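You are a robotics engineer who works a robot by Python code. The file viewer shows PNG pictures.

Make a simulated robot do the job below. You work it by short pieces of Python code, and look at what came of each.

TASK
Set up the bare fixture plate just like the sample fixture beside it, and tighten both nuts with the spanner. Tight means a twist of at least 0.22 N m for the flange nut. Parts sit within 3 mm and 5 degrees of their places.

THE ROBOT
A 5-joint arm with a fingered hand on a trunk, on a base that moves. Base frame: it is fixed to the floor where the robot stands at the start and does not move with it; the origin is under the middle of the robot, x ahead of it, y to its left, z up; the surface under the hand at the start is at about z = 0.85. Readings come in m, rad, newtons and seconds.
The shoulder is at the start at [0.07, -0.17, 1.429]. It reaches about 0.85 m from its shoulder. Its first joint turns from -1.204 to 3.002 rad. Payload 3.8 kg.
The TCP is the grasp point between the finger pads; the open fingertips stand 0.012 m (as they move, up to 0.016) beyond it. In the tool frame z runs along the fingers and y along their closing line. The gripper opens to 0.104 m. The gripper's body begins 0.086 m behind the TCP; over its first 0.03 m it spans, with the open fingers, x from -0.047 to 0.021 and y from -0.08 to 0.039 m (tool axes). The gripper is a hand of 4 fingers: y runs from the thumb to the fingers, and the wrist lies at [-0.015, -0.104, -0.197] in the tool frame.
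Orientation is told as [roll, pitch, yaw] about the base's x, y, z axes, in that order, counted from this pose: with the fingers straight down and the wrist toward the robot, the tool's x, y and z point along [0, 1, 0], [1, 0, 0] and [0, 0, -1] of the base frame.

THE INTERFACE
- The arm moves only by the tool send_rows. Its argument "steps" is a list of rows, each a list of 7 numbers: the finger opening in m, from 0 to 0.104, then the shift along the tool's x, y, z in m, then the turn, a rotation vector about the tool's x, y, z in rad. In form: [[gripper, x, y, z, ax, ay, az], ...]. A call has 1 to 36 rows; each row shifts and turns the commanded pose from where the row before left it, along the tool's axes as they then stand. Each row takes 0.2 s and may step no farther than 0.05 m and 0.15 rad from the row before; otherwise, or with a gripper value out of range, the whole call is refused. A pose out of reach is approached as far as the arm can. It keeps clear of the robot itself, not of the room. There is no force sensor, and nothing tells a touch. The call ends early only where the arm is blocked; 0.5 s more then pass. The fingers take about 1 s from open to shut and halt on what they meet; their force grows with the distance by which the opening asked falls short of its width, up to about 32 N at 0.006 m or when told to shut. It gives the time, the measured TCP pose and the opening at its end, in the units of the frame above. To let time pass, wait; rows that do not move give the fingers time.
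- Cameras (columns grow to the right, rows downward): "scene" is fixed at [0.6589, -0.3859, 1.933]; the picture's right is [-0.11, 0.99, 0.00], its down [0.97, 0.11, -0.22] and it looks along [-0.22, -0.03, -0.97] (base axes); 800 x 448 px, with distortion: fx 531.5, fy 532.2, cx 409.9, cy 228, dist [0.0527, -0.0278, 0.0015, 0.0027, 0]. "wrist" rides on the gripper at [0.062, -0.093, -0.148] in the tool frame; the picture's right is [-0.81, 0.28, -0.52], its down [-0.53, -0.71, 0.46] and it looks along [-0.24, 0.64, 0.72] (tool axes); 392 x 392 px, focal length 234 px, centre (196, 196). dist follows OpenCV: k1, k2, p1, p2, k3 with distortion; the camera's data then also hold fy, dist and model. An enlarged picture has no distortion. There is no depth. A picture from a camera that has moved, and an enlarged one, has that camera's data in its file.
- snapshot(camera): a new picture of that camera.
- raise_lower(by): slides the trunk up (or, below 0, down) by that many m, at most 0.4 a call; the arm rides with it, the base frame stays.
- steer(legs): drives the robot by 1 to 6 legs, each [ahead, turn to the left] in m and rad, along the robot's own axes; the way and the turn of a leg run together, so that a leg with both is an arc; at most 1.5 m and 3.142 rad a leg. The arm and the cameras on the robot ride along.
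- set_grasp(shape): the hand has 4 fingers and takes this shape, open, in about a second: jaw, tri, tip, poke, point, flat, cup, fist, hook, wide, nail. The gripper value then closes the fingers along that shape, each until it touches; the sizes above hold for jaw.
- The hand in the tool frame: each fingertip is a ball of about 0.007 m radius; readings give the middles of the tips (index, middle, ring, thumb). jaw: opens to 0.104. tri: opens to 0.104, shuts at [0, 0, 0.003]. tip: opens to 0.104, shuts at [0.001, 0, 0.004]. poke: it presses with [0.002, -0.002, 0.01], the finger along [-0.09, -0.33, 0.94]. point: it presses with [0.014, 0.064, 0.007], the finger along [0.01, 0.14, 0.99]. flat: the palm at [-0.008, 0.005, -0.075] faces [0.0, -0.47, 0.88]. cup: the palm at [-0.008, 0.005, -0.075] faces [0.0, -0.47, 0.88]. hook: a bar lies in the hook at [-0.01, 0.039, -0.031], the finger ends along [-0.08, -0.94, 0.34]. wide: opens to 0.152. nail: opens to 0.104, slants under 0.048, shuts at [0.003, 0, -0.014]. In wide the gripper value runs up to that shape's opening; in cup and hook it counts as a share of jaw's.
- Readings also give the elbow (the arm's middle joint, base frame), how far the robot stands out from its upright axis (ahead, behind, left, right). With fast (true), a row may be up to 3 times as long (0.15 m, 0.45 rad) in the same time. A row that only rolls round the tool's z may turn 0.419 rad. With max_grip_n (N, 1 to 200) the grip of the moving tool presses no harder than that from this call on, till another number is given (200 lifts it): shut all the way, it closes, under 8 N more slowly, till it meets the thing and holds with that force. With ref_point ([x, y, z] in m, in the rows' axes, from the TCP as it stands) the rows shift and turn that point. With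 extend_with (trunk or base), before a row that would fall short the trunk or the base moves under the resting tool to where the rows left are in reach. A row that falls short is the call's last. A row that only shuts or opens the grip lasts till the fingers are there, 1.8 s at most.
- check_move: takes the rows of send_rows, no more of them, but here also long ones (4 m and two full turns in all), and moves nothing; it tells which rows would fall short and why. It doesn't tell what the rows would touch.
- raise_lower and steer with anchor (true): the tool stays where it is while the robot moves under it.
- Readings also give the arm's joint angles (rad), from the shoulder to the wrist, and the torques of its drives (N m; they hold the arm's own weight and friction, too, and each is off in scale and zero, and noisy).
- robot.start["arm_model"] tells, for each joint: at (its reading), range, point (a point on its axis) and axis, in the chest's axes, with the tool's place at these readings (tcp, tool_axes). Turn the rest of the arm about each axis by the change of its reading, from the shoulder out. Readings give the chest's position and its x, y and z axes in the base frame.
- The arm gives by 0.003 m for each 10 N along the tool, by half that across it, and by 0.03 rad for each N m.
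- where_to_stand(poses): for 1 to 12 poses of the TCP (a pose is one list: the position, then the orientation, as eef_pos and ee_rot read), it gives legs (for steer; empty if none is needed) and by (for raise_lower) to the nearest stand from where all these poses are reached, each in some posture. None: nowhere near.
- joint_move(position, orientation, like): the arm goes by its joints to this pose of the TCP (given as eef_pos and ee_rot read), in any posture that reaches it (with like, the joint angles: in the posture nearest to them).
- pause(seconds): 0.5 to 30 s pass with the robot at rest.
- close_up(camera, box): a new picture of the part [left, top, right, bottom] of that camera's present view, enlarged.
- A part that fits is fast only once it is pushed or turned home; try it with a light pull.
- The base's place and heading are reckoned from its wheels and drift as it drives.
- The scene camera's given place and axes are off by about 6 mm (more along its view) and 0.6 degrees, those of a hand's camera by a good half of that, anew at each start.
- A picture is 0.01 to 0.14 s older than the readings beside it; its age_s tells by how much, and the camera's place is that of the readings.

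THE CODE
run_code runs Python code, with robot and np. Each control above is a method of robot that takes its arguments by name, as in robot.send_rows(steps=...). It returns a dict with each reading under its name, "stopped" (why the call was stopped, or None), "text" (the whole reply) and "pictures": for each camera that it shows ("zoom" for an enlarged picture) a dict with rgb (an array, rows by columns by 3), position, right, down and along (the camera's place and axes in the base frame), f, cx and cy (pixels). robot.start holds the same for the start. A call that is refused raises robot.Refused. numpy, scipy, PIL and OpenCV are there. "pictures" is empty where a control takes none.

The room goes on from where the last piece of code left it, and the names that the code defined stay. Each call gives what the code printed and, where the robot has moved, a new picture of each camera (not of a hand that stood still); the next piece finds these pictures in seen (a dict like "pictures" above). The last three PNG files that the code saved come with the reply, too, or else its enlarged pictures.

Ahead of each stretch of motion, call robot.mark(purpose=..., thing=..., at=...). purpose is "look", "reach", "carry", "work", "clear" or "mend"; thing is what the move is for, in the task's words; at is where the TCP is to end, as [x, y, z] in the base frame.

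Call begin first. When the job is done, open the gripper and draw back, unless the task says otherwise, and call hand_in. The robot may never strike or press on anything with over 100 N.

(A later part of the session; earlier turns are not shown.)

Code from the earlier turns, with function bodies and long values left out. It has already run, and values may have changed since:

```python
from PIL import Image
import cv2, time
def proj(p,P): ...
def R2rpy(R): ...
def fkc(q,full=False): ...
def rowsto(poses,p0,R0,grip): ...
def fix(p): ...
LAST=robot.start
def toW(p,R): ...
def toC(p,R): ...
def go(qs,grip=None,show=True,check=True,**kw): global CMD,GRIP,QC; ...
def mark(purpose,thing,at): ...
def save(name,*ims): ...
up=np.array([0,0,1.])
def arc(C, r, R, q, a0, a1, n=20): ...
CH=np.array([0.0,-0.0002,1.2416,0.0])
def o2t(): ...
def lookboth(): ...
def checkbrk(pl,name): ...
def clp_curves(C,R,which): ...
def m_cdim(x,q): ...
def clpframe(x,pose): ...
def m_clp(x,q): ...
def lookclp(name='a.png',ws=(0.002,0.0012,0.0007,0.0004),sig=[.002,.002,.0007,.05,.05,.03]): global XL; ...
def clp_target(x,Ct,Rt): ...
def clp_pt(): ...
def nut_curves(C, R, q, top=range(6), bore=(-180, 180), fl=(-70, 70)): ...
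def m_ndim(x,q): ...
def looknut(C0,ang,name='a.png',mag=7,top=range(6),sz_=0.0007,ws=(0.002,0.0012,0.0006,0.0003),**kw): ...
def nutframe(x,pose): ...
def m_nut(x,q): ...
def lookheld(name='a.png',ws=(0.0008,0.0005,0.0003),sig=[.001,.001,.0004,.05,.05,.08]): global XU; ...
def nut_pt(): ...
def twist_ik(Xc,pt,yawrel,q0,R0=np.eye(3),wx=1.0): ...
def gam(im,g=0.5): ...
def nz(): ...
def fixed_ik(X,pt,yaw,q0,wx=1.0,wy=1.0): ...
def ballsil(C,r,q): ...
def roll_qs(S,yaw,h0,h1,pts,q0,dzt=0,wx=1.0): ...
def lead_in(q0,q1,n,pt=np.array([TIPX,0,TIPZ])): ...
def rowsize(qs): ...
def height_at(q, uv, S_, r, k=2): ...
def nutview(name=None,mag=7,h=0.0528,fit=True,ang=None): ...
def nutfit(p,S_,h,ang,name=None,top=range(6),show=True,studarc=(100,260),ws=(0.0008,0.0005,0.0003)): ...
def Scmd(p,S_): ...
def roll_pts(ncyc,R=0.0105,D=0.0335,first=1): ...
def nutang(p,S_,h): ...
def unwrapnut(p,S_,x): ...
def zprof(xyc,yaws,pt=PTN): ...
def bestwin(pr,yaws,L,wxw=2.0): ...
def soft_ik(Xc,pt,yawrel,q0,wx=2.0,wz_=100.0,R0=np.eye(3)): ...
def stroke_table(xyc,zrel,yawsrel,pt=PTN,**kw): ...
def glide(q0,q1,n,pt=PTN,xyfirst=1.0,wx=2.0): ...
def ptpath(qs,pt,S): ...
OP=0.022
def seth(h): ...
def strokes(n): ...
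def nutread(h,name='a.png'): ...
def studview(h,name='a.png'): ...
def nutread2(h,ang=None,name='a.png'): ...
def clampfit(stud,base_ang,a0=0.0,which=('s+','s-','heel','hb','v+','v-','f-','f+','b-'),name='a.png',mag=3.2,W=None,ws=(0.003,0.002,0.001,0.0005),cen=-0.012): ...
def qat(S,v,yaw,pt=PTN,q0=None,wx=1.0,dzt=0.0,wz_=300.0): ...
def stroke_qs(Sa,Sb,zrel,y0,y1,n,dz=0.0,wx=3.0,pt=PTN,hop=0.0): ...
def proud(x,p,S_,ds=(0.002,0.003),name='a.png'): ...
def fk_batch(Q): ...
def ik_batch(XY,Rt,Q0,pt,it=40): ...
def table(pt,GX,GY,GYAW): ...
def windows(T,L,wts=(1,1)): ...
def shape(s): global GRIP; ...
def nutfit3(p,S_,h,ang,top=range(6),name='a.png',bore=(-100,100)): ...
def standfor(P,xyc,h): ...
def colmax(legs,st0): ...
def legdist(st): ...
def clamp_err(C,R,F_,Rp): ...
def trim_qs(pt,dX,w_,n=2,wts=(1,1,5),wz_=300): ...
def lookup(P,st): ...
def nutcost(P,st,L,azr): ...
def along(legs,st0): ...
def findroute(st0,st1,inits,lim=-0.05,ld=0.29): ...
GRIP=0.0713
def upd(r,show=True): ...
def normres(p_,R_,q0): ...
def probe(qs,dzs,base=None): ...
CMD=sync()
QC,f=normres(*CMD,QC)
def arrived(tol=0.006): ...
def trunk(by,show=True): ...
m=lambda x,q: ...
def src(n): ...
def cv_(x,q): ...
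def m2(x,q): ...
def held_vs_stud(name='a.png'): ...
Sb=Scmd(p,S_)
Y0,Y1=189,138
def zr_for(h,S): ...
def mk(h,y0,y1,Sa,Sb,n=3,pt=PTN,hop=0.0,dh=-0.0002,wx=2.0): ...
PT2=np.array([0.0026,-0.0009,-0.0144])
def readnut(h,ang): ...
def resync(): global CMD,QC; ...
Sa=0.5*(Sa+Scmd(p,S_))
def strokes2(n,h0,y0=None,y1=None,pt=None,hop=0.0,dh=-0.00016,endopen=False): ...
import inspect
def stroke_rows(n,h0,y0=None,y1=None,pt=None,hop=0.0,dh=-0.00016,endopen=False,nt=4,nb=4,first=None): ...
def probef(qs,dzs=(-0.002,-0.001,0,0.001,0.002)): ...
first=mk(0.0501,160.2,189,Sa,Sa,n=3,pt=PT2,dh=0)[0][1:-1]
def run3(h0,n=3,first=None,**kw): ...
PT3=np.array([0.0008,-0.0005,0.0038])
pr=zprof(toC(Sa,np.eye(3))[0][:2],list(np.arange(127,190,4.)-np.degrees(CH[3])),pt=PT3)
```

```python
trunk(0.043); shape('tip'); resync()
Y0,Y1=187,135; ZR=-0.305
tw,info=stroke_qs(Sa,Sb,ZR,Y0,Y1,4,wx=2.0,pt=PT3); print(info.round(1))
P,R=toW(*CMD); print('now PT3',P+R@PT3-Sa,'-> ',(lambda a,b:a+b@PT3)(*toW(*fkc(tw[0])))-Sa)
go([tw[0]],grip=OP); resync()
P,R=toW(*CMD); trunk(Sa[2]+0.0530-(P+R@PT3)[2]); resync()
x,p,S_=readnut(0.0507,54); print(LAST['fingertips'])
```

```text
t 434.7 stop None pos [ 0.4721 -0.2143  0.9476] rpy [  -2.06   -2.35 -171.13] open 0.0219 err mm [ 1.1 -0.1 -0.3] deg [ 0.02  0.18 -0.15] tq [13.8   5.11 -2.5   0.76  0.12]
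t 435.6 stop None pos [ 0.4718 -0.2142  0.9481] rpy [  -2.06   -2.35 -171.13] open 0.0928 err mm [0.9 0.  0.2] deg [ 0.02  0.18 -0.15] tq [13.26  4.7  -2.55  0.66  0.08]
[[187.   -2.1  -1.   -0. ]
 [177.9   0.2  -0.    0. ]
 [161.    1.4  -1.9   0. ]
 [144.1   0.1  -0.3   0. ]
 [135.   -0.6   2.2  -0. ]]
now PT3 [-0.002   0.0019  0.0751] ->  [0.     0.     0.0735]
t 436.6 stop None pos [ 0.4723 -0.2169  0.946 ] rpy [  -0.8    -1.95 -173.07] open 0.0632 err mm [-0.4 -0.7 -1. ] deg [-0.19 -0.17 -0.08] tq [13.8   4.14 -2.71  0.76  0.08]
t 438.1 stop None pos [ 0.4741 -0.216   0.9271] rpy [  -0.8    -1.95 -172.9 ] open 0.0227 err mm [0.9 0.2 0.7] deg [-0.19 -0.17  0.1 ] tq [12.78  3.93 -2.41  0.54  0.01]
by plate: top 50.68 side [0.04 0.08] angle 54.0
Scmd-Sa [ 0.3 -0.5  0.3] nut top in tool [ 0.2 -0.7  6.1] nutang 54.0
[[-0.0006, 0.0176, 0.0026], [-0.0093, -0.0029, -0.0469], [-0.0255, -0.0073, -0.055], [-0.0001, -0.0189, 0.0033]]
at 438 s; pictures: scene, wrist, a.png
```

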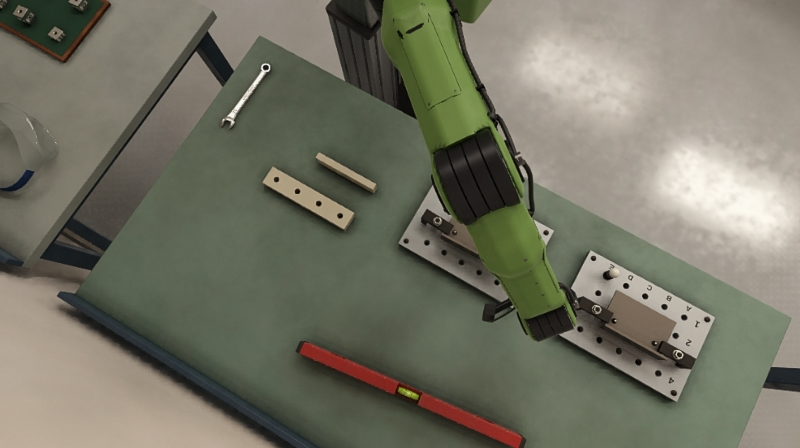

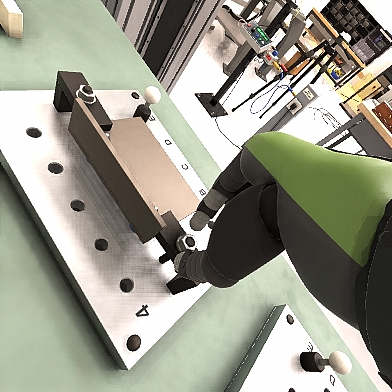

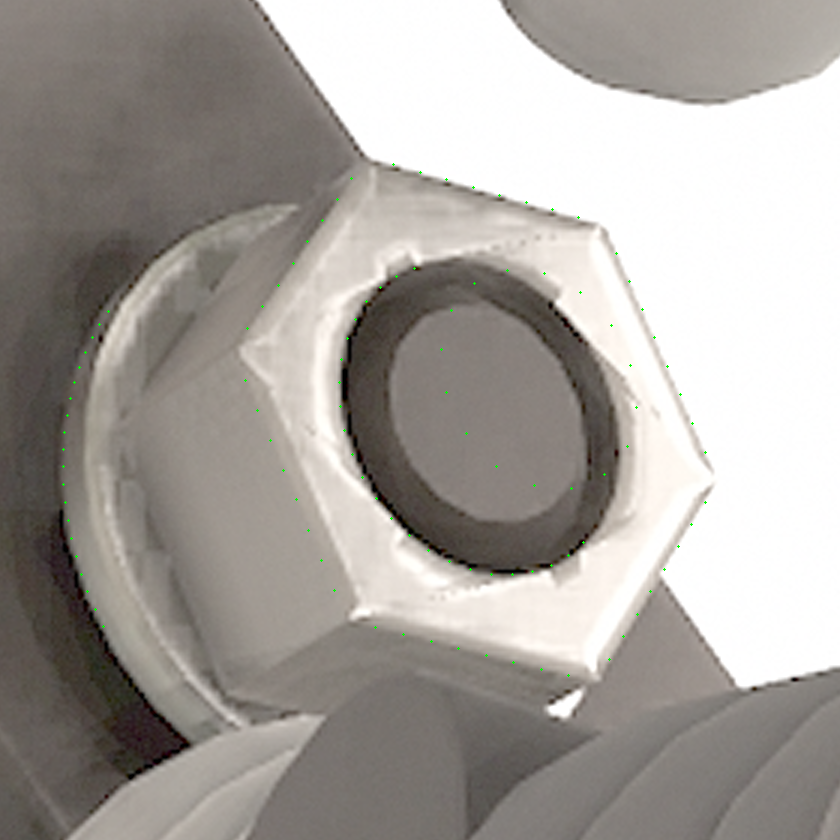

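```python
mark('work','second flange nut',[0.484,-0.198,0.922])
Sa=0.5*(Sa+Scmd(p,S_)); trunk(-0.0039); resync()
run3(0.0492,pt=PT3)
x,p,S_=readnut(0.0502,None)
```

```text
t 438.9 stop None pos [ 0.4732 -0.2177  0.9228] rpy [  -0.97   -2.01 -173.02] open 0.0227 err mm [ 0.2 -0.5  0. ] deg [-0.02 -0.02 -0.05] tq [13.08  4.76 -2.33  0.59  0.08]
t 449.4 stop None pos [ 0.4727 -0.2176  0.9229] rpy [  -0.92   -2.18 -172.79] open 0.024 err mm [-0.1 -1.2  0.6] deg [-0.11  0.08  0.21] tq [13.72  4.22 -2.37  0.61  0.11]
by plate: top 50.11 side [0.03 0.06] angle 1.5
Scmd-Sa [-0.3  1.3 -0.1] nut top in tool [-0.2 -0.7  2.8] nutang 2.0
at 449 s; pictures: scene, wrist, a.png
```

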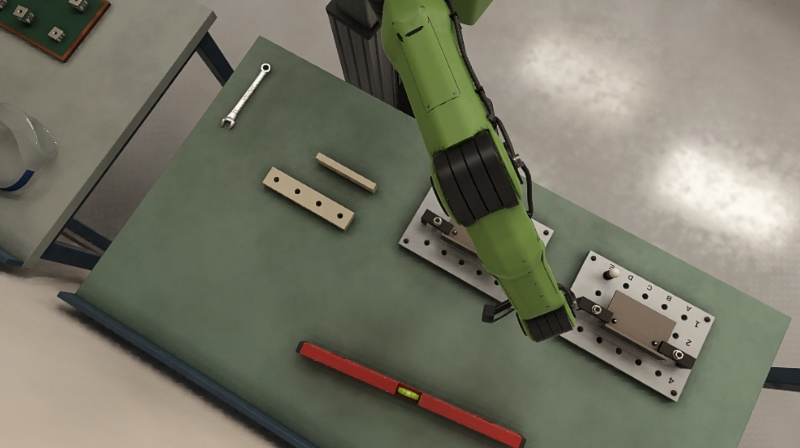

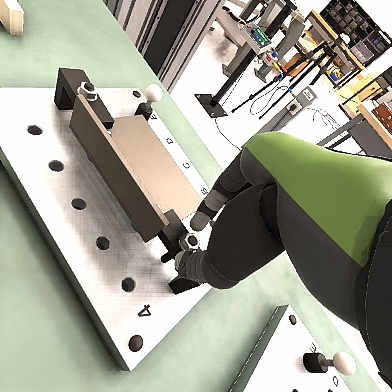

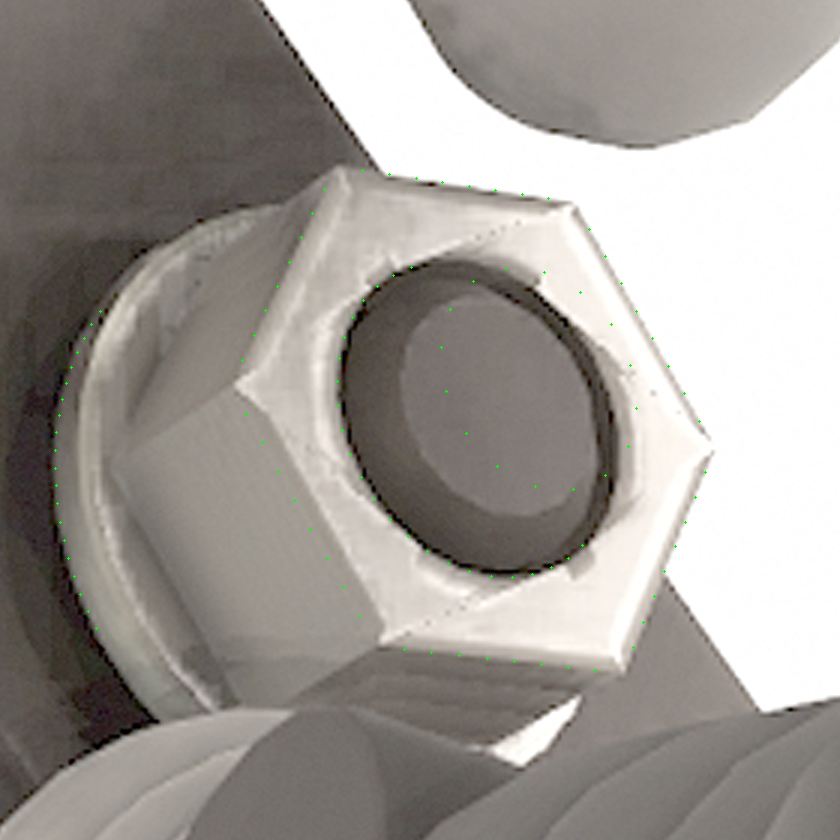

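```python
run3(0.0487,pt=PT3)
x,p,S_=readnut(0.0496,None)
run3(min(0.0483,x[2]-0.0013),pt=PT3)
x,p,S_=readnut(0.0490,None)
xc=clampfit('A3',-np.pi/2,0.03,which=('s+','s-','v-','f-','b-'),name='b.png')
```

```text
t 459.5 stop None pos [ 0.473  -0.2173  0.9226] rpy [  -0.8    -2.06 -173.02] open 0.0253 err mm [ 0.2 -0.9  0.8] deg [-0.19  0.01 -0.02] tq [12.89  4.51 -2.69  0.71  0.11]
by plate: top 49.66 side [0.04 0.08] angle 3.4
Scmd-Sa [-0.2  0.6  0.3] nut top in tool [-0.  -0.6  2.8] nutang 2.0
t 470.2 stop None pos [ 0.4719 -0.2172  0.9229] rpy [  -0.97   -1.95 -173.02] open 0.0213 err mm [-0.9 -0.8  1.5] deg [ 0.   -0.04 -0.03] tq [12.76  4.63 -2.78  0.74  0.  ]
by plate: top 49.29 side [0.04 0.07] angle 59.1
Scmd-Sa [0.6 1.2 0.3] nut top in tool [-0.2 -1.6  2.4] nutang 0.0
clamp offset mm [-1.54  0.38 -0.19] turn deg 2.11
at 470 s; pictures: scene, wrist, a.png, b.png
```

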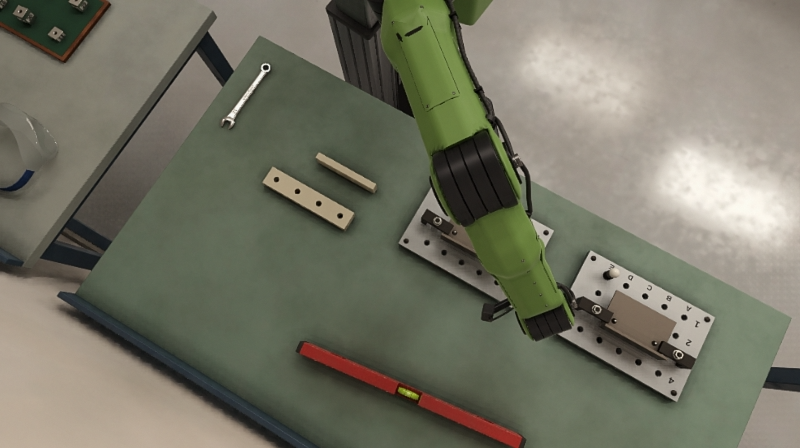

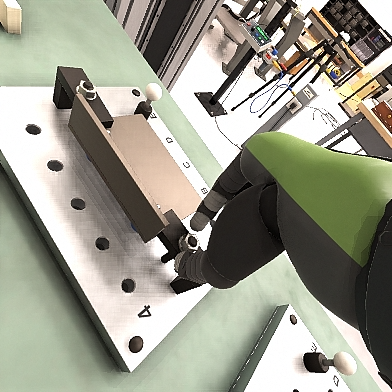

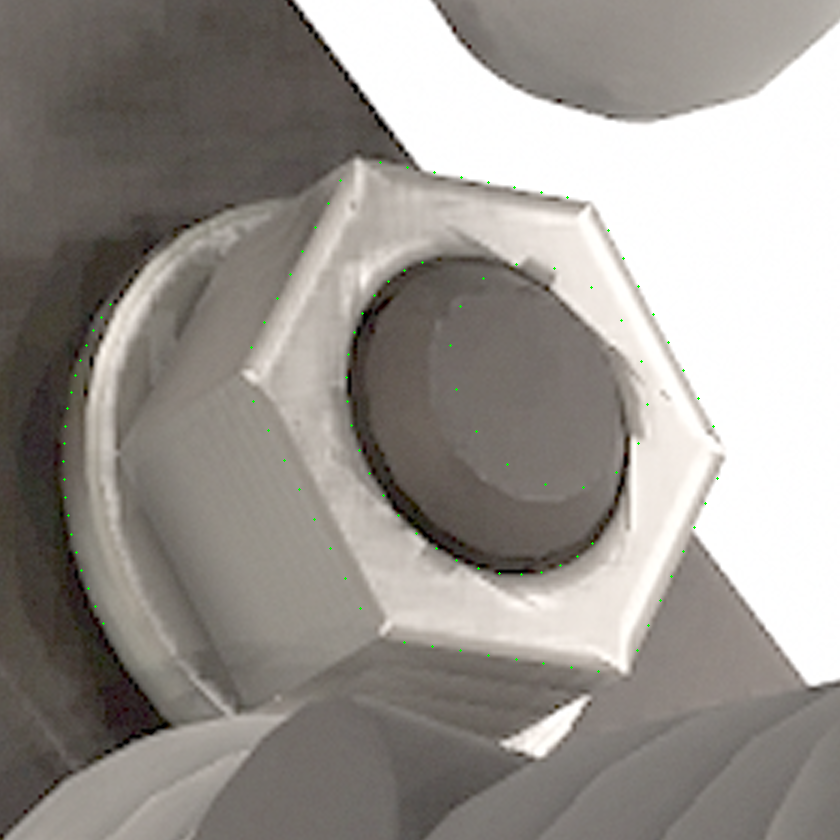

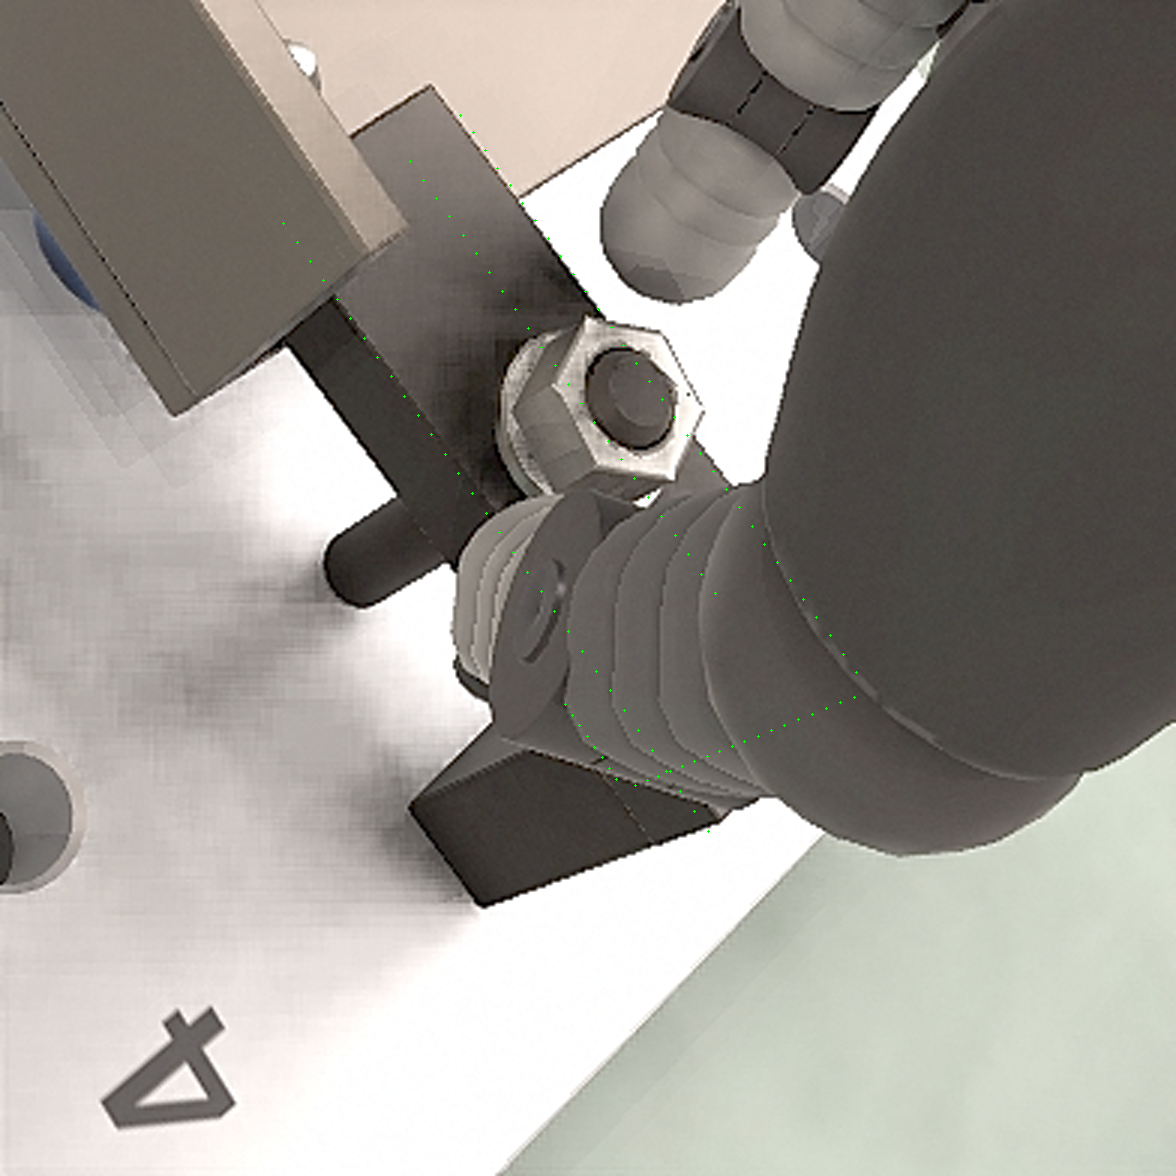

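```python
run3(0.0478,pt=PT3,dh=-0.00014)
x,p,S_=readnut(0.0488,None)
xc=clampfit('A3',-np.pi/2,0.03,which=('s+','s-','v-','f-','b-'),name='b.png')
```

```text
t 481.1 stop None pos [ 0.472  -0.2168  0.9229] rpy [  -0.92   -1.89 -172.9 ] open 0.0219 err mm [-0.8 -0.4  2. ] deg [-0.04 -0.06  0.09] tq [12.78  4.1  -2.63  0.66  0.13]
by plate: top 48.81 side [0.05 0.1 ] angle 59.6
Scmd-Sa [0.7 0.6 0.2] nut top in tool [ 0.4 -1.5  2.9] nutang 58.0
clamp offset mm [-1.02  0.35 -0.28] turn deg 0.78
at 481 s; pictures: scene, wrist, a.png, b.png
```

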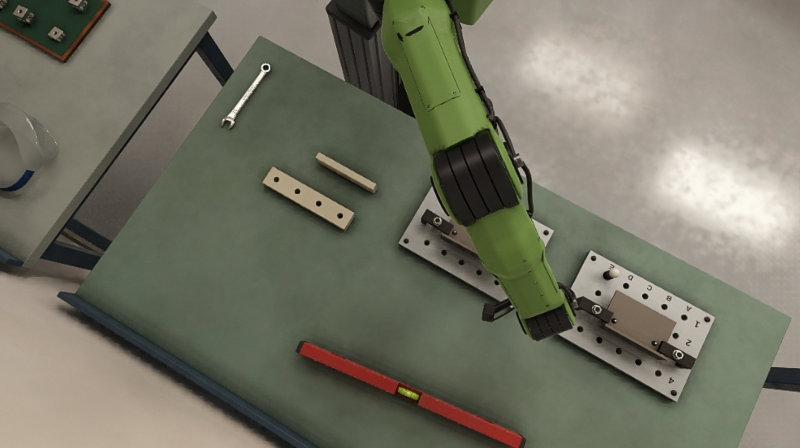

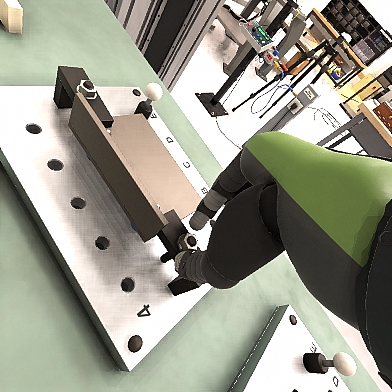

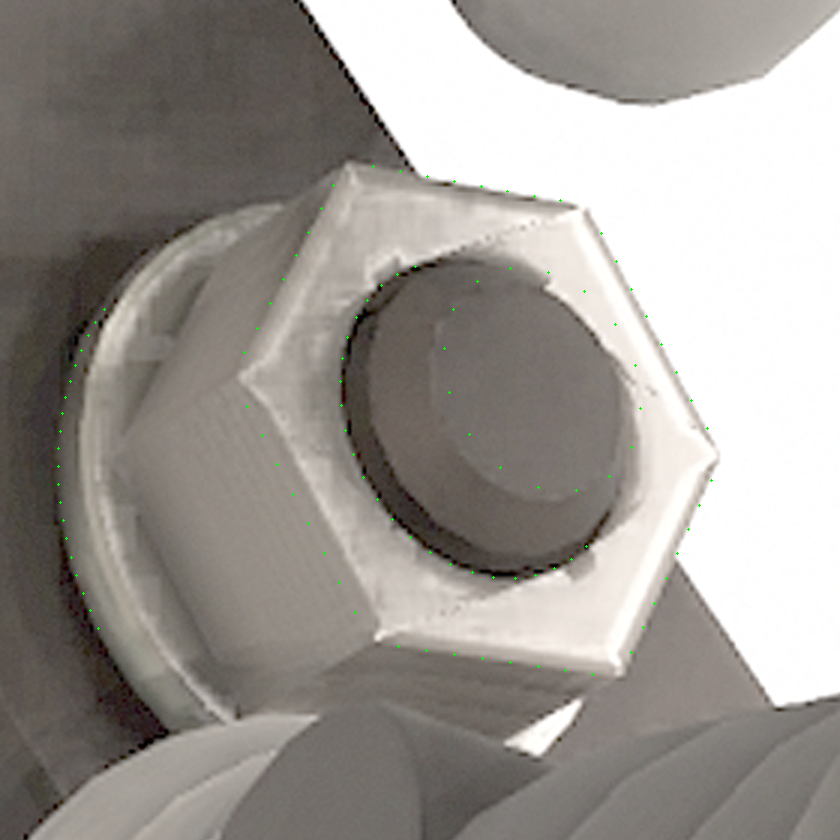

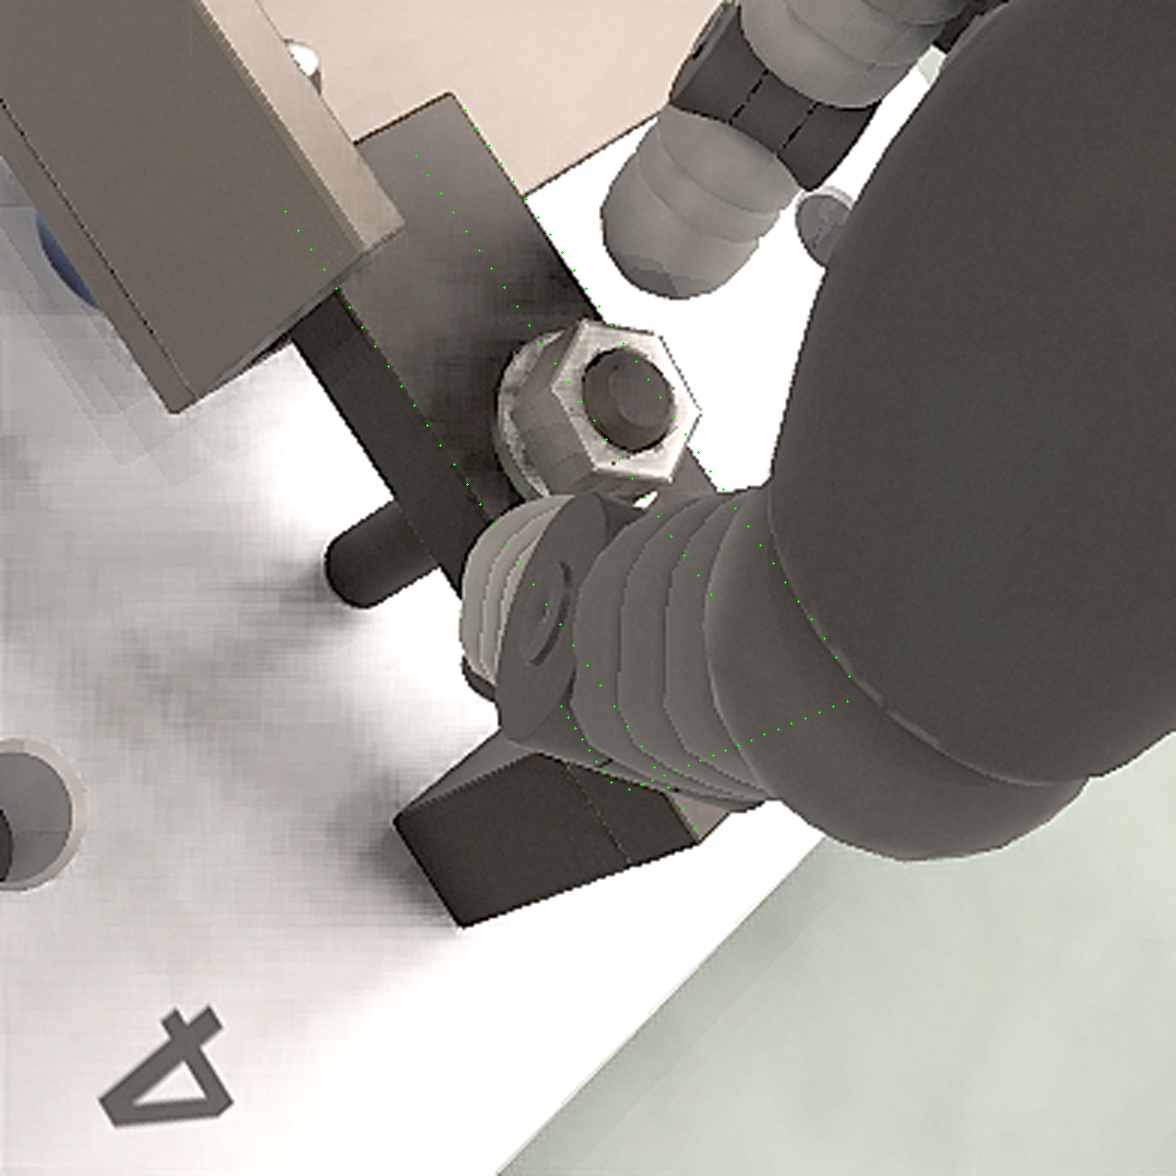

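```python
WH=('s+','s-','heel','hb','v+','v-','f-','b-')
xc=clampfit('A3',-np.pi/2,0.0,which=WH,name='b.png')
run3(0.0477,n=2,pt=PT3,dh=-0.0001,hop=0.0015)
x,p,S_=readnut(0.0485,None)
xc=clampfit('A3',-np.pi/2,0.0,which=WH,name='b.png')
```

```text
clamp offset mm [-0.36  0.51 -0.31] turn deg 0.64
t 488.0 stop None pos [ 0.4722 -0.2155  0.9215] rpy [  -1.09   -1.78 -172.96] open 0.0211 err mm [-0.6  0.9  0.4] deg [ 0.14 -0.16  0.03] tq [12.61  4.68 -2.82  0.76  0.01]
by plate: top 48.63 side [0.04 0.07] angle 54.6
Scmd-Sa [0.8 1.  0.4] nut top in tool [ 0.2 -1.5  2.5] nutang 52.0
clamp offset mm [-0.42 -0.35 -0.33] turn deg 0.78
at 488 s; pictures: scene, wrist, a.png, b.png
```

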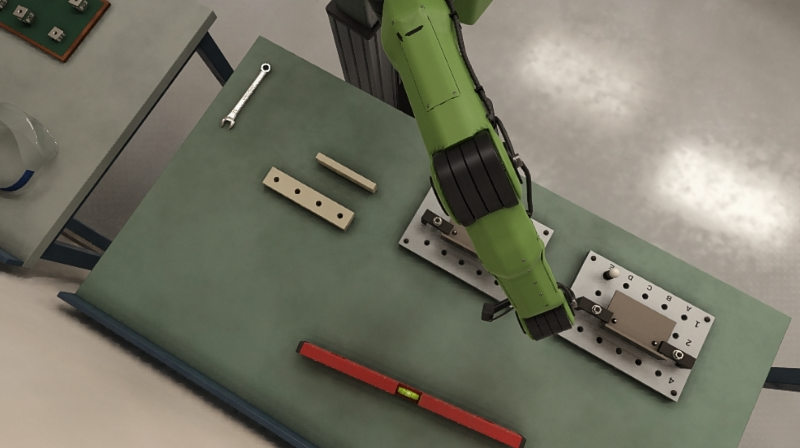

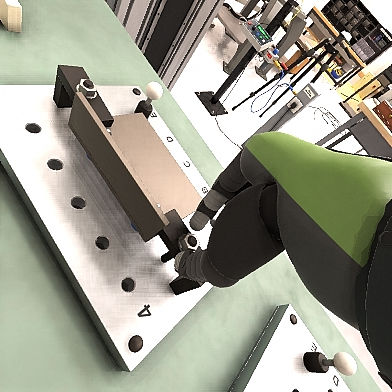

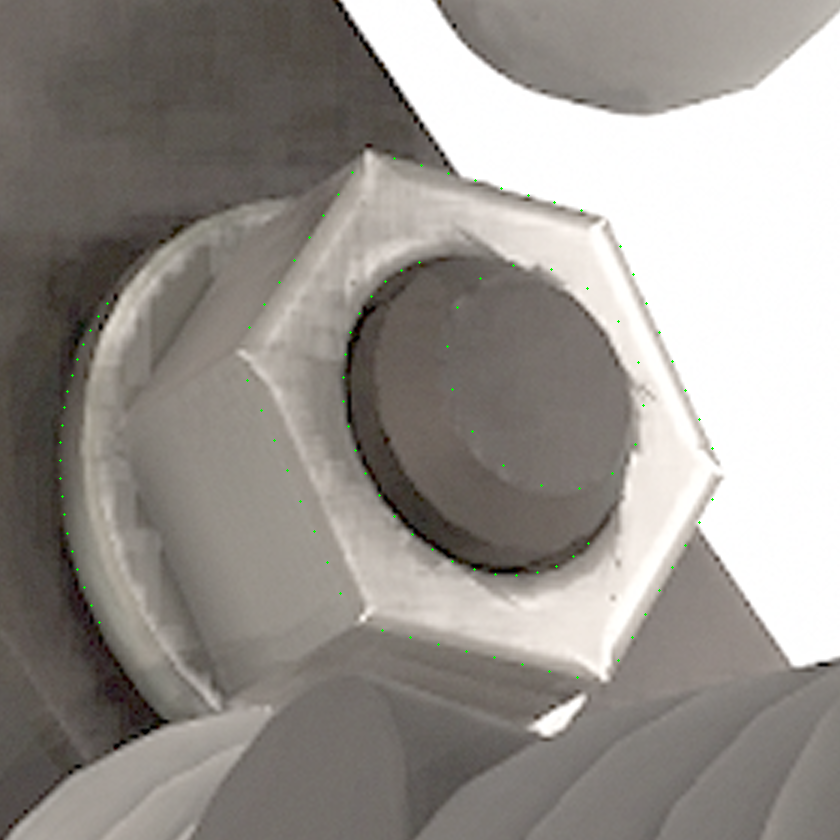

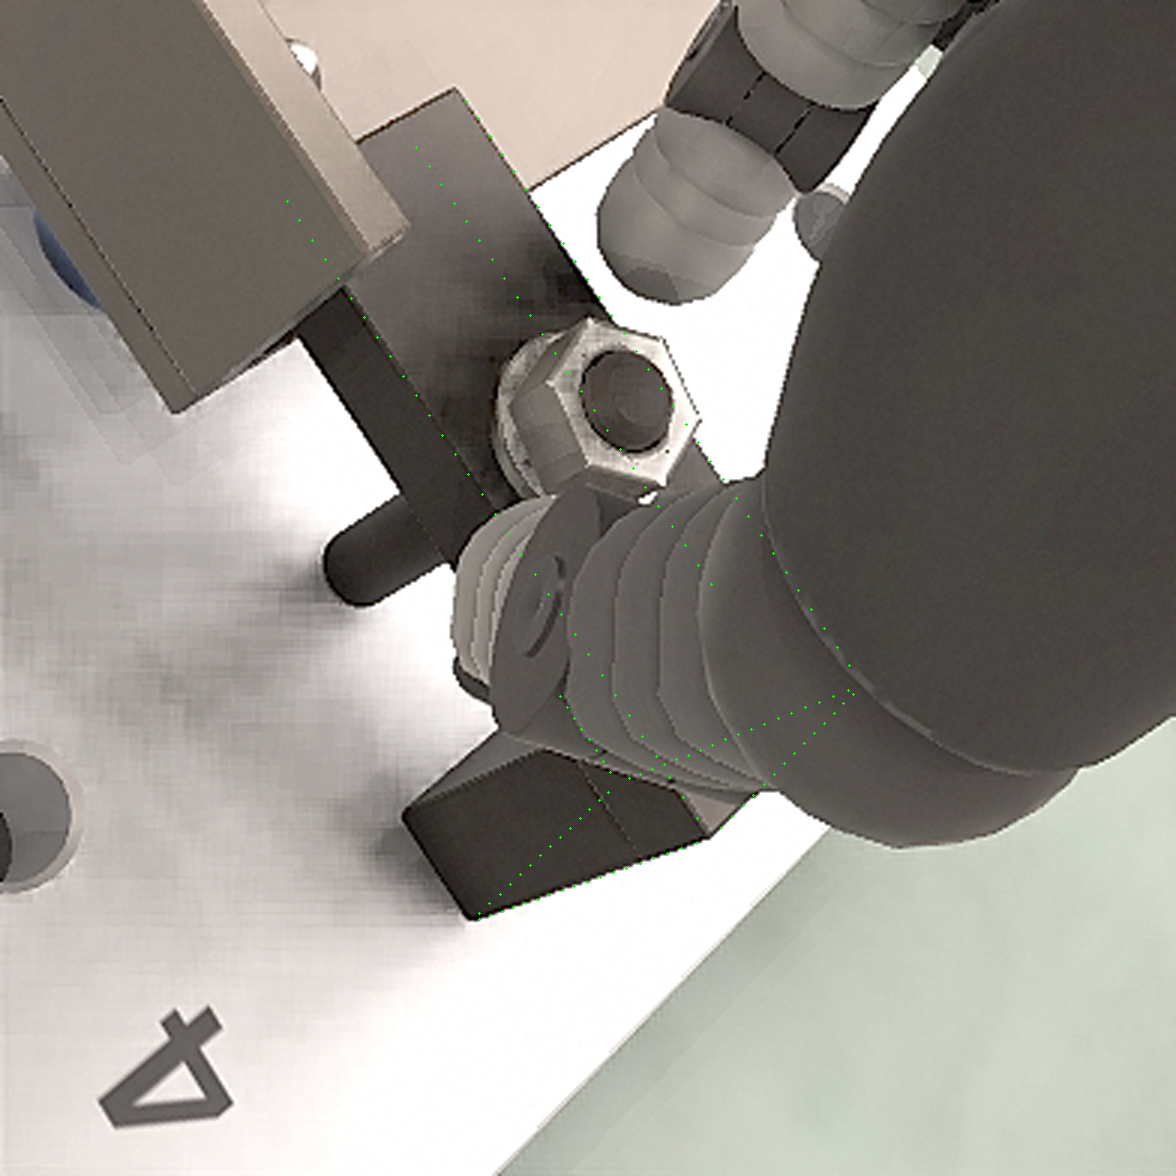

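```python
run3(0.0474,n=2,pt=PT3,dh=-0.0001,hop=0.0015)
x,p,S_=readnut(0.0483,None)
xc=clampfit('A3',-np.pi/2,0.0,which=WH,name='b.png')
```

```text
t 495.1 stop None pos [ 0.472  -0.2158  0.9206] rpy [  -0.86   -2.06 -172.67] open 0.0231 err mm [-0.8  0.6 -0.2] deg [-0.11  0.13  0.32] tq [12.98  4.77 -2.61  0.67  0.08]
by plate: top 48.36 side [0.04 0.08] angle 56.1
Scmd-Sa [0.3 1.2 0.3] nut top in tool [-0.6 -1.3  2.4] nutang 54.0
clamp offset mm [-0.29  0.62 -0.47] turn deg 0.22
at 495 s; pictures: scene, wrist, a.png, b.png
```

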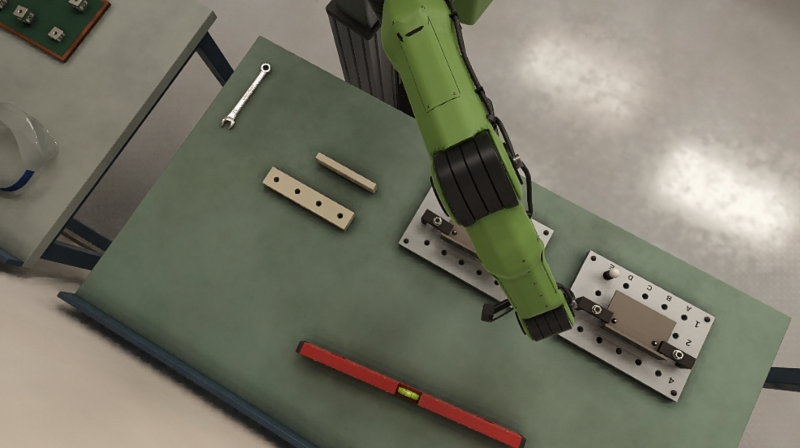

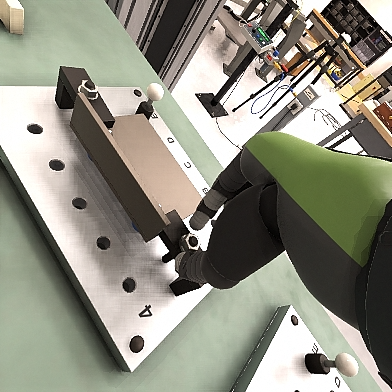

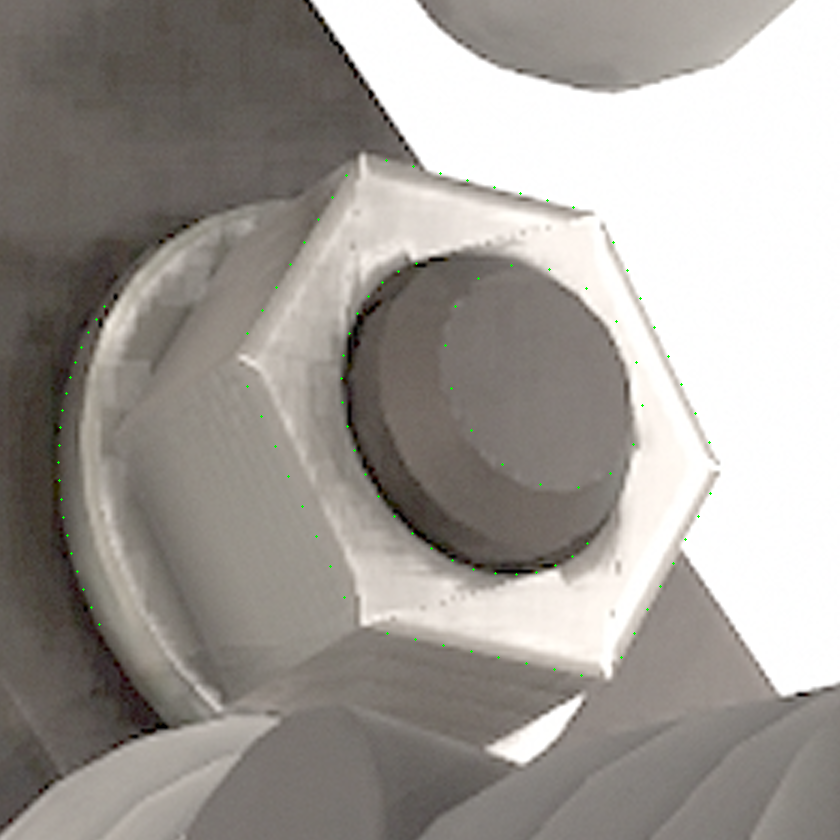

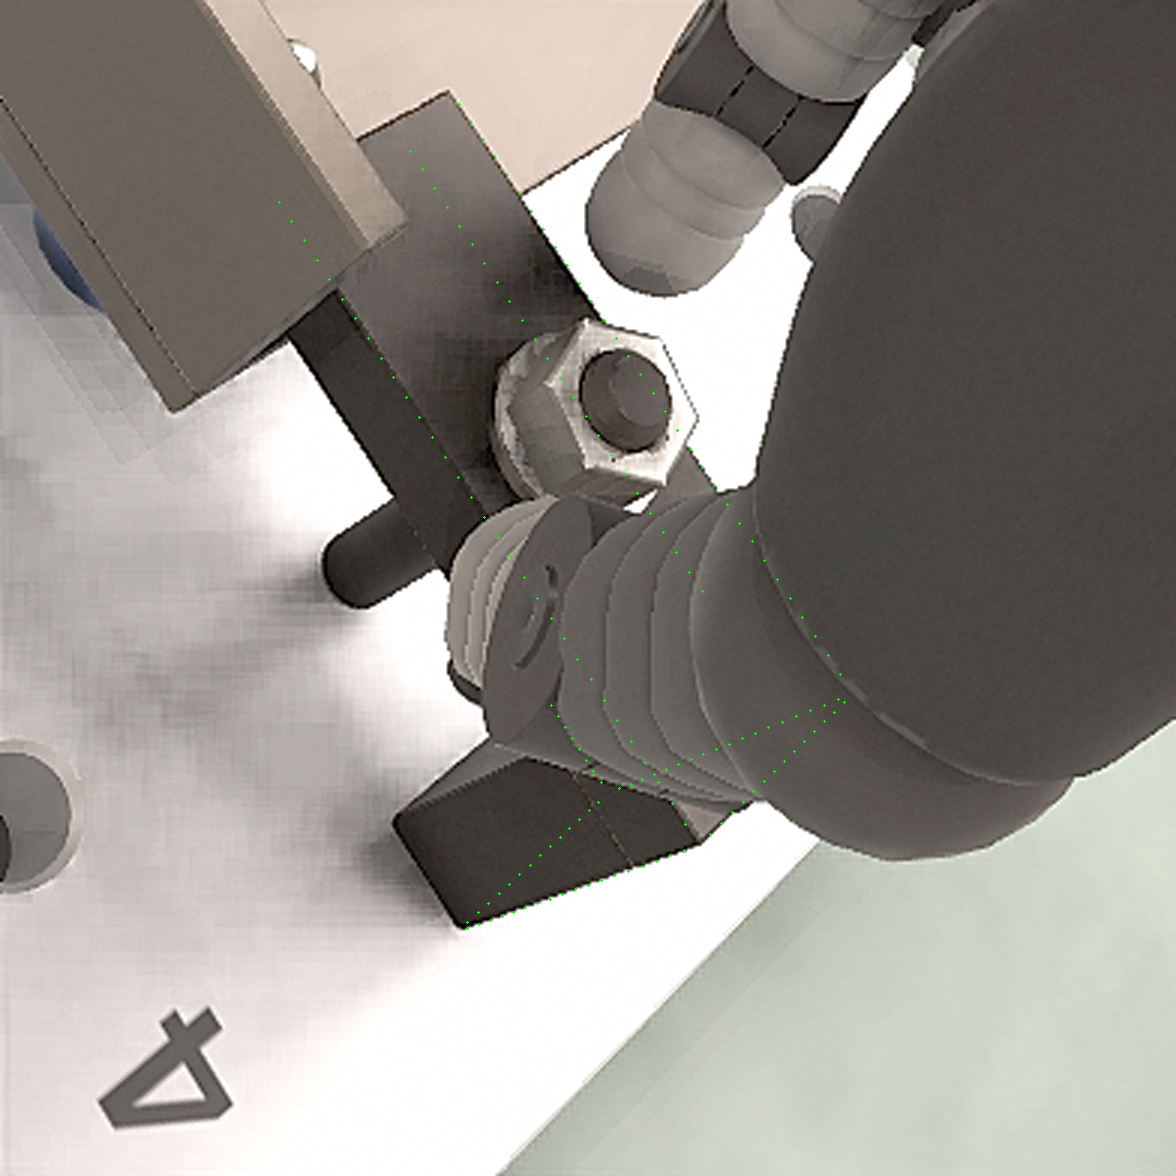

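```python
run3(0.0472,n=1,pt=PT3,dh=-0.0001,hop=0.0015)
x,p,S_=readnut(0.0482,None)
xc=clampfit('A3',-np.pi/2,0.0,which=WH,name='b.png')
```

```text
t 499.0 stop None pos [ 0.4735 -0.2153  0.9205] rpy [  -1.15   -1.83 -172.67] open 0.0192 err mm [ 0.7  1.1 -0.2] deg [ 0.21 -0.05  0.31] tq [13.1   3.92 -2.74  0.77  0.12]
by plate: top 48.26 side [0.03 0.06] angle 9.7
Scmd-Sa [ 0.9  0.7 -0.2] nut top in tool [ 0.4 -1.2  2.5] nutang 10.0
clamp offset mm [-0.36  0.61 -0.47] turn deg 2.75
at 499 s; pictures: scene, wrist, a.png, b.png
```

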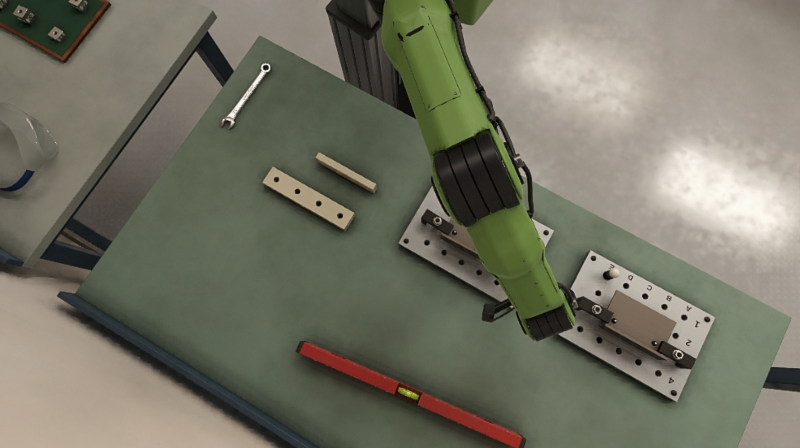

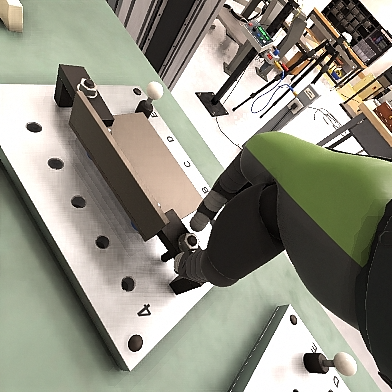

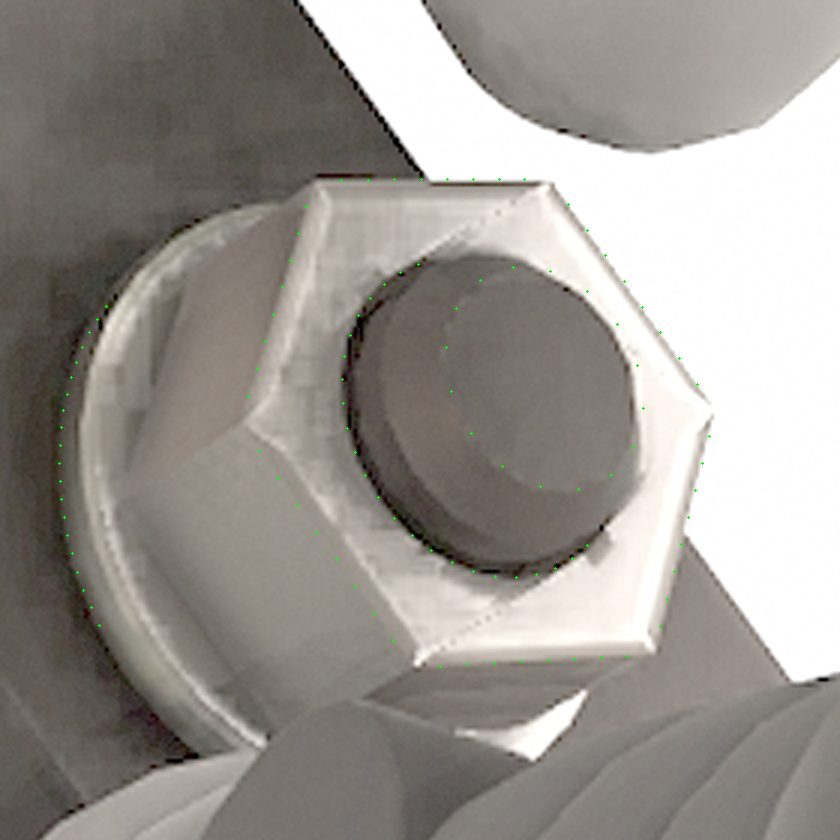

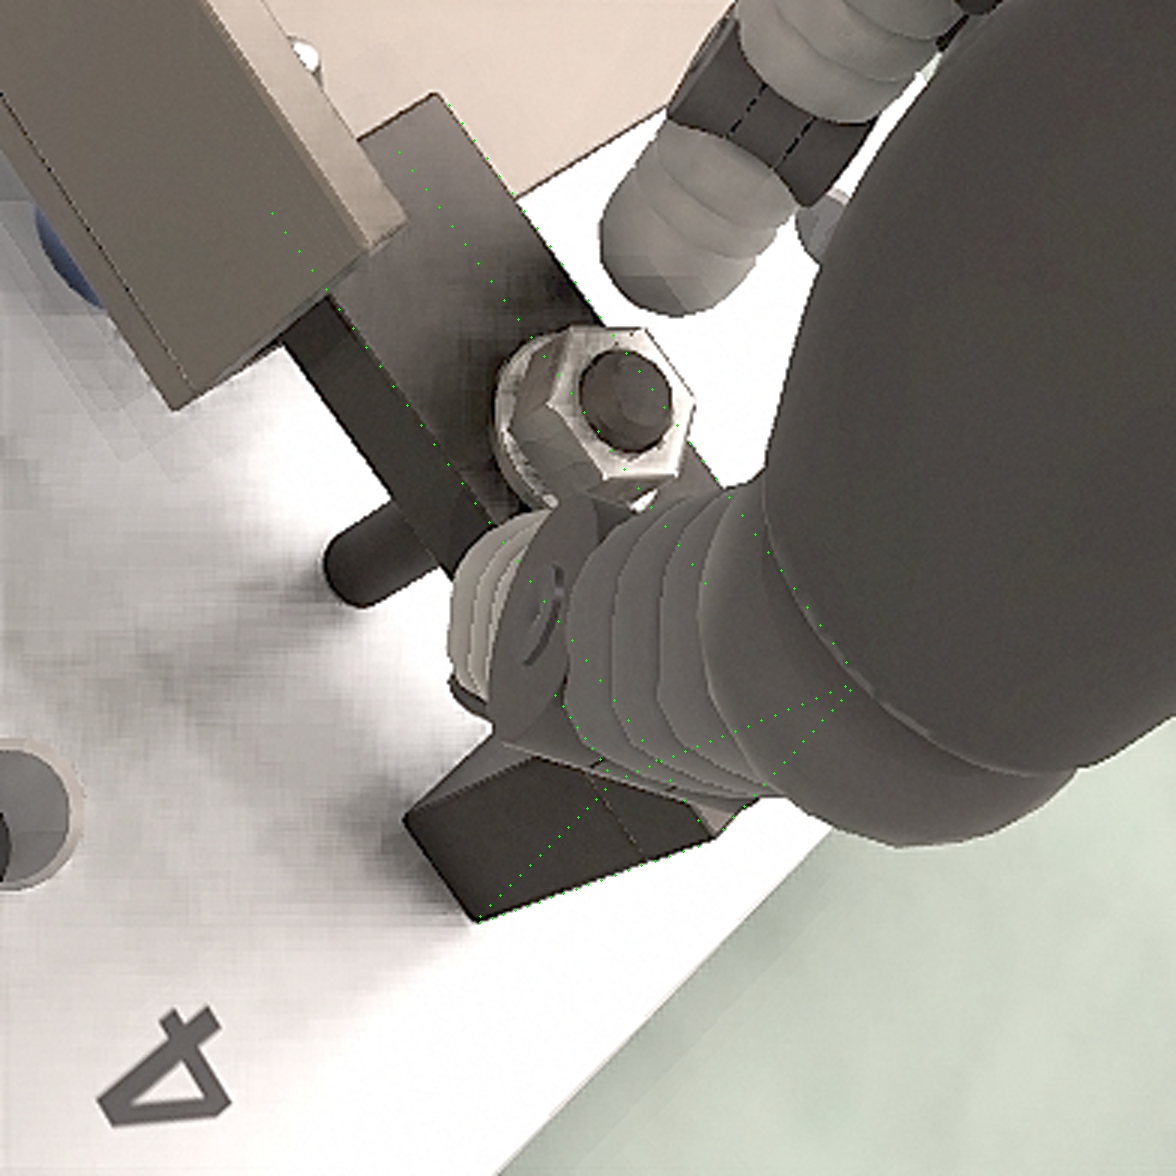

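```python
import os,glob
fs=sorted(glob.glob('*_zoom.png'),key=lambda s:int(s.split('_')[0])); print(len(fs),fs[-5:],os.getcwd())
ims=[np.array(Image.open(f).convert('RGB')) for f in fs[-110:]]
# keep the tight views of the nut: compare with the present one
ref=p['rgb'].astype(float).mean(2); sc=[np.corrcoef(i.astype(float).mean(2).ravel(),ref.ravel())[0,1] if i.shape==p['rgb'].shape else 0 for i in ims]
sel=[k for k,s in enumerate(sc) if s>0.8]; print([(fs[-110:][k],round(sc[k],2)) for k in sel])
```

```text
0 [] /workdir/runs/start0
[]
at 499 s; pictures: none, as the robot has not moved
```

```python
import subprocess
print(subprocess.run('ls -t | head -20; ls -t .. | head; find /workdir -name "*zoom*" | head -5; find /workdir -name "*zoom*" | wc -l',shell=True,capture_output=True,text=True).stdout)
```

```text
pics
b.png
a.png
c.png
printed.txt
now.json
start0
/workdir/runs/start0/pics/1779_zoom.png
/workdir/runs/start0/pics/1313_zoom.json
/workdir/runs/start0/pics/106_zoom.png
/workdir/runs/start0/pics/2050_zoom.png
/workdir/runs/start0/pics/1919_zoom.png
3440
at 499 s; pictures: none, as the robot has not moved
```

```python
fs=sorted(glob.glob('pics/*_zoom.png'),key=lambda s:int(os.path.basename(s).split('_')[0]))[-110:]
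ims=[np.array(Image.open(f).convert('RGB')) for f in fs]
sc=[np.corrcoef(i.astype(float).mean(2).ravel(),ref.ravel())[0,1] if i.shape==p['rgb'].shape else 0 for i in ims]
sel=[k for k,s in enumerate(sc) if s>0.8]; print([(fs[k],round(sc[k],2)) for k in sel])
def enh(im):
    g=cv2.GaussianBlur(im.astype(float).mean(2),(0,0),0.8); c=g[120:250,150:280]; lo,hi=np.percentile(c,[1,60]); return (np.clip((g-lo)/(hi-lo),0,1)*255).astype(np.uint8)
save('a.png',*[np.dstack([cv2.resize(enh(ims[k])[115:255,150:280],None,fx=3,fy=3,interpolation=cv2.INTER_CUBIC)]*3) for k in sel[-4:]])
```

```text
[('pics/2603_zoom.png', np.float64(0.91)), ('pics/2654_zoom.png', np.float64(0.9)), ('pics/2692_zoom.png', np.float64(0.88)), ('pics/2730_zoom.png', np.float64(1.0))]
at 499 s; pictures: a.png
```

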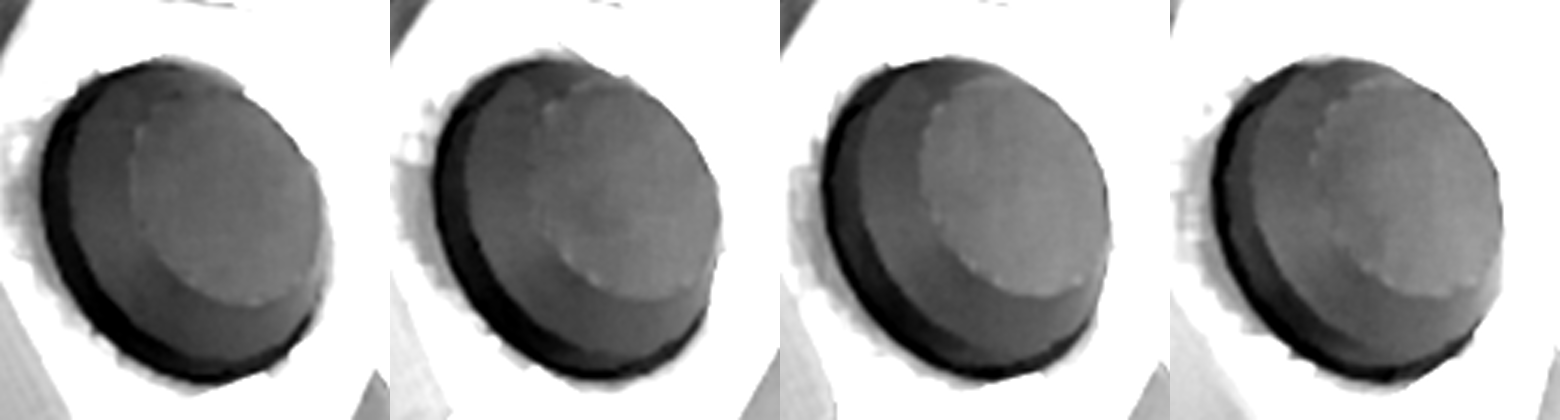

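```python
from scipy.ndimage import map_coordinates, gaussian_filter1d
q=fix(p); Cn=S_+x[:3]
def prof(im,r,z,a0,a1,offs):
    g=np.log(im.astype(float).mean(2)+5); out=[]
    A_=arc(Cn+z*up,r,np.eye(3),q,a0,a1,40)
    for o in offs:
        uv=proj(q,A_+o*up); out.append(map_coordinates(g,[uv[:,1],uv[:,0]],order=1).mean())
    return np.array(out)
offs=np.arange(-0.0012,0.00121,0.00002)
for k in sel:
    res=[]
    for r_,z_,sg in ((0.0043,0,-1),(0.004,0.002,1),(0.003,0.003,1)):
        pr_=prof(ims[k],r_,z_,-45,45,offs); d=sg*gaussian_filter1d(pr_,4,order=1); j=20+d[20:-20].argmax(); res.append((offs[j]+z_)*1e3)
    print(fs[k],np.round(res,2),'chamfer-bore %.2f tip-bore %.2f'%(res[1]-res[0],res[2]-res[0]))
```

```text
pics/2603_zoom.png [-0.06  1.74  2.2 ] chamfer-bore 1.80 tip-bore 2.26
pics/2654_zoom.png [0.12 1.2  2.52] chamfer-bore 1.08 tip-bore 2.40
pics/2692_zoom.png [0.1  1.32 2.72] chamfer-bore 1.22 tip-bore 2.62
pics/2730_zoom.png [0.02 1.42 2.78] chamfer-bore 1.40 tip-bore 2.76
at 499 s; pictures: none, as the robot has not moved
```

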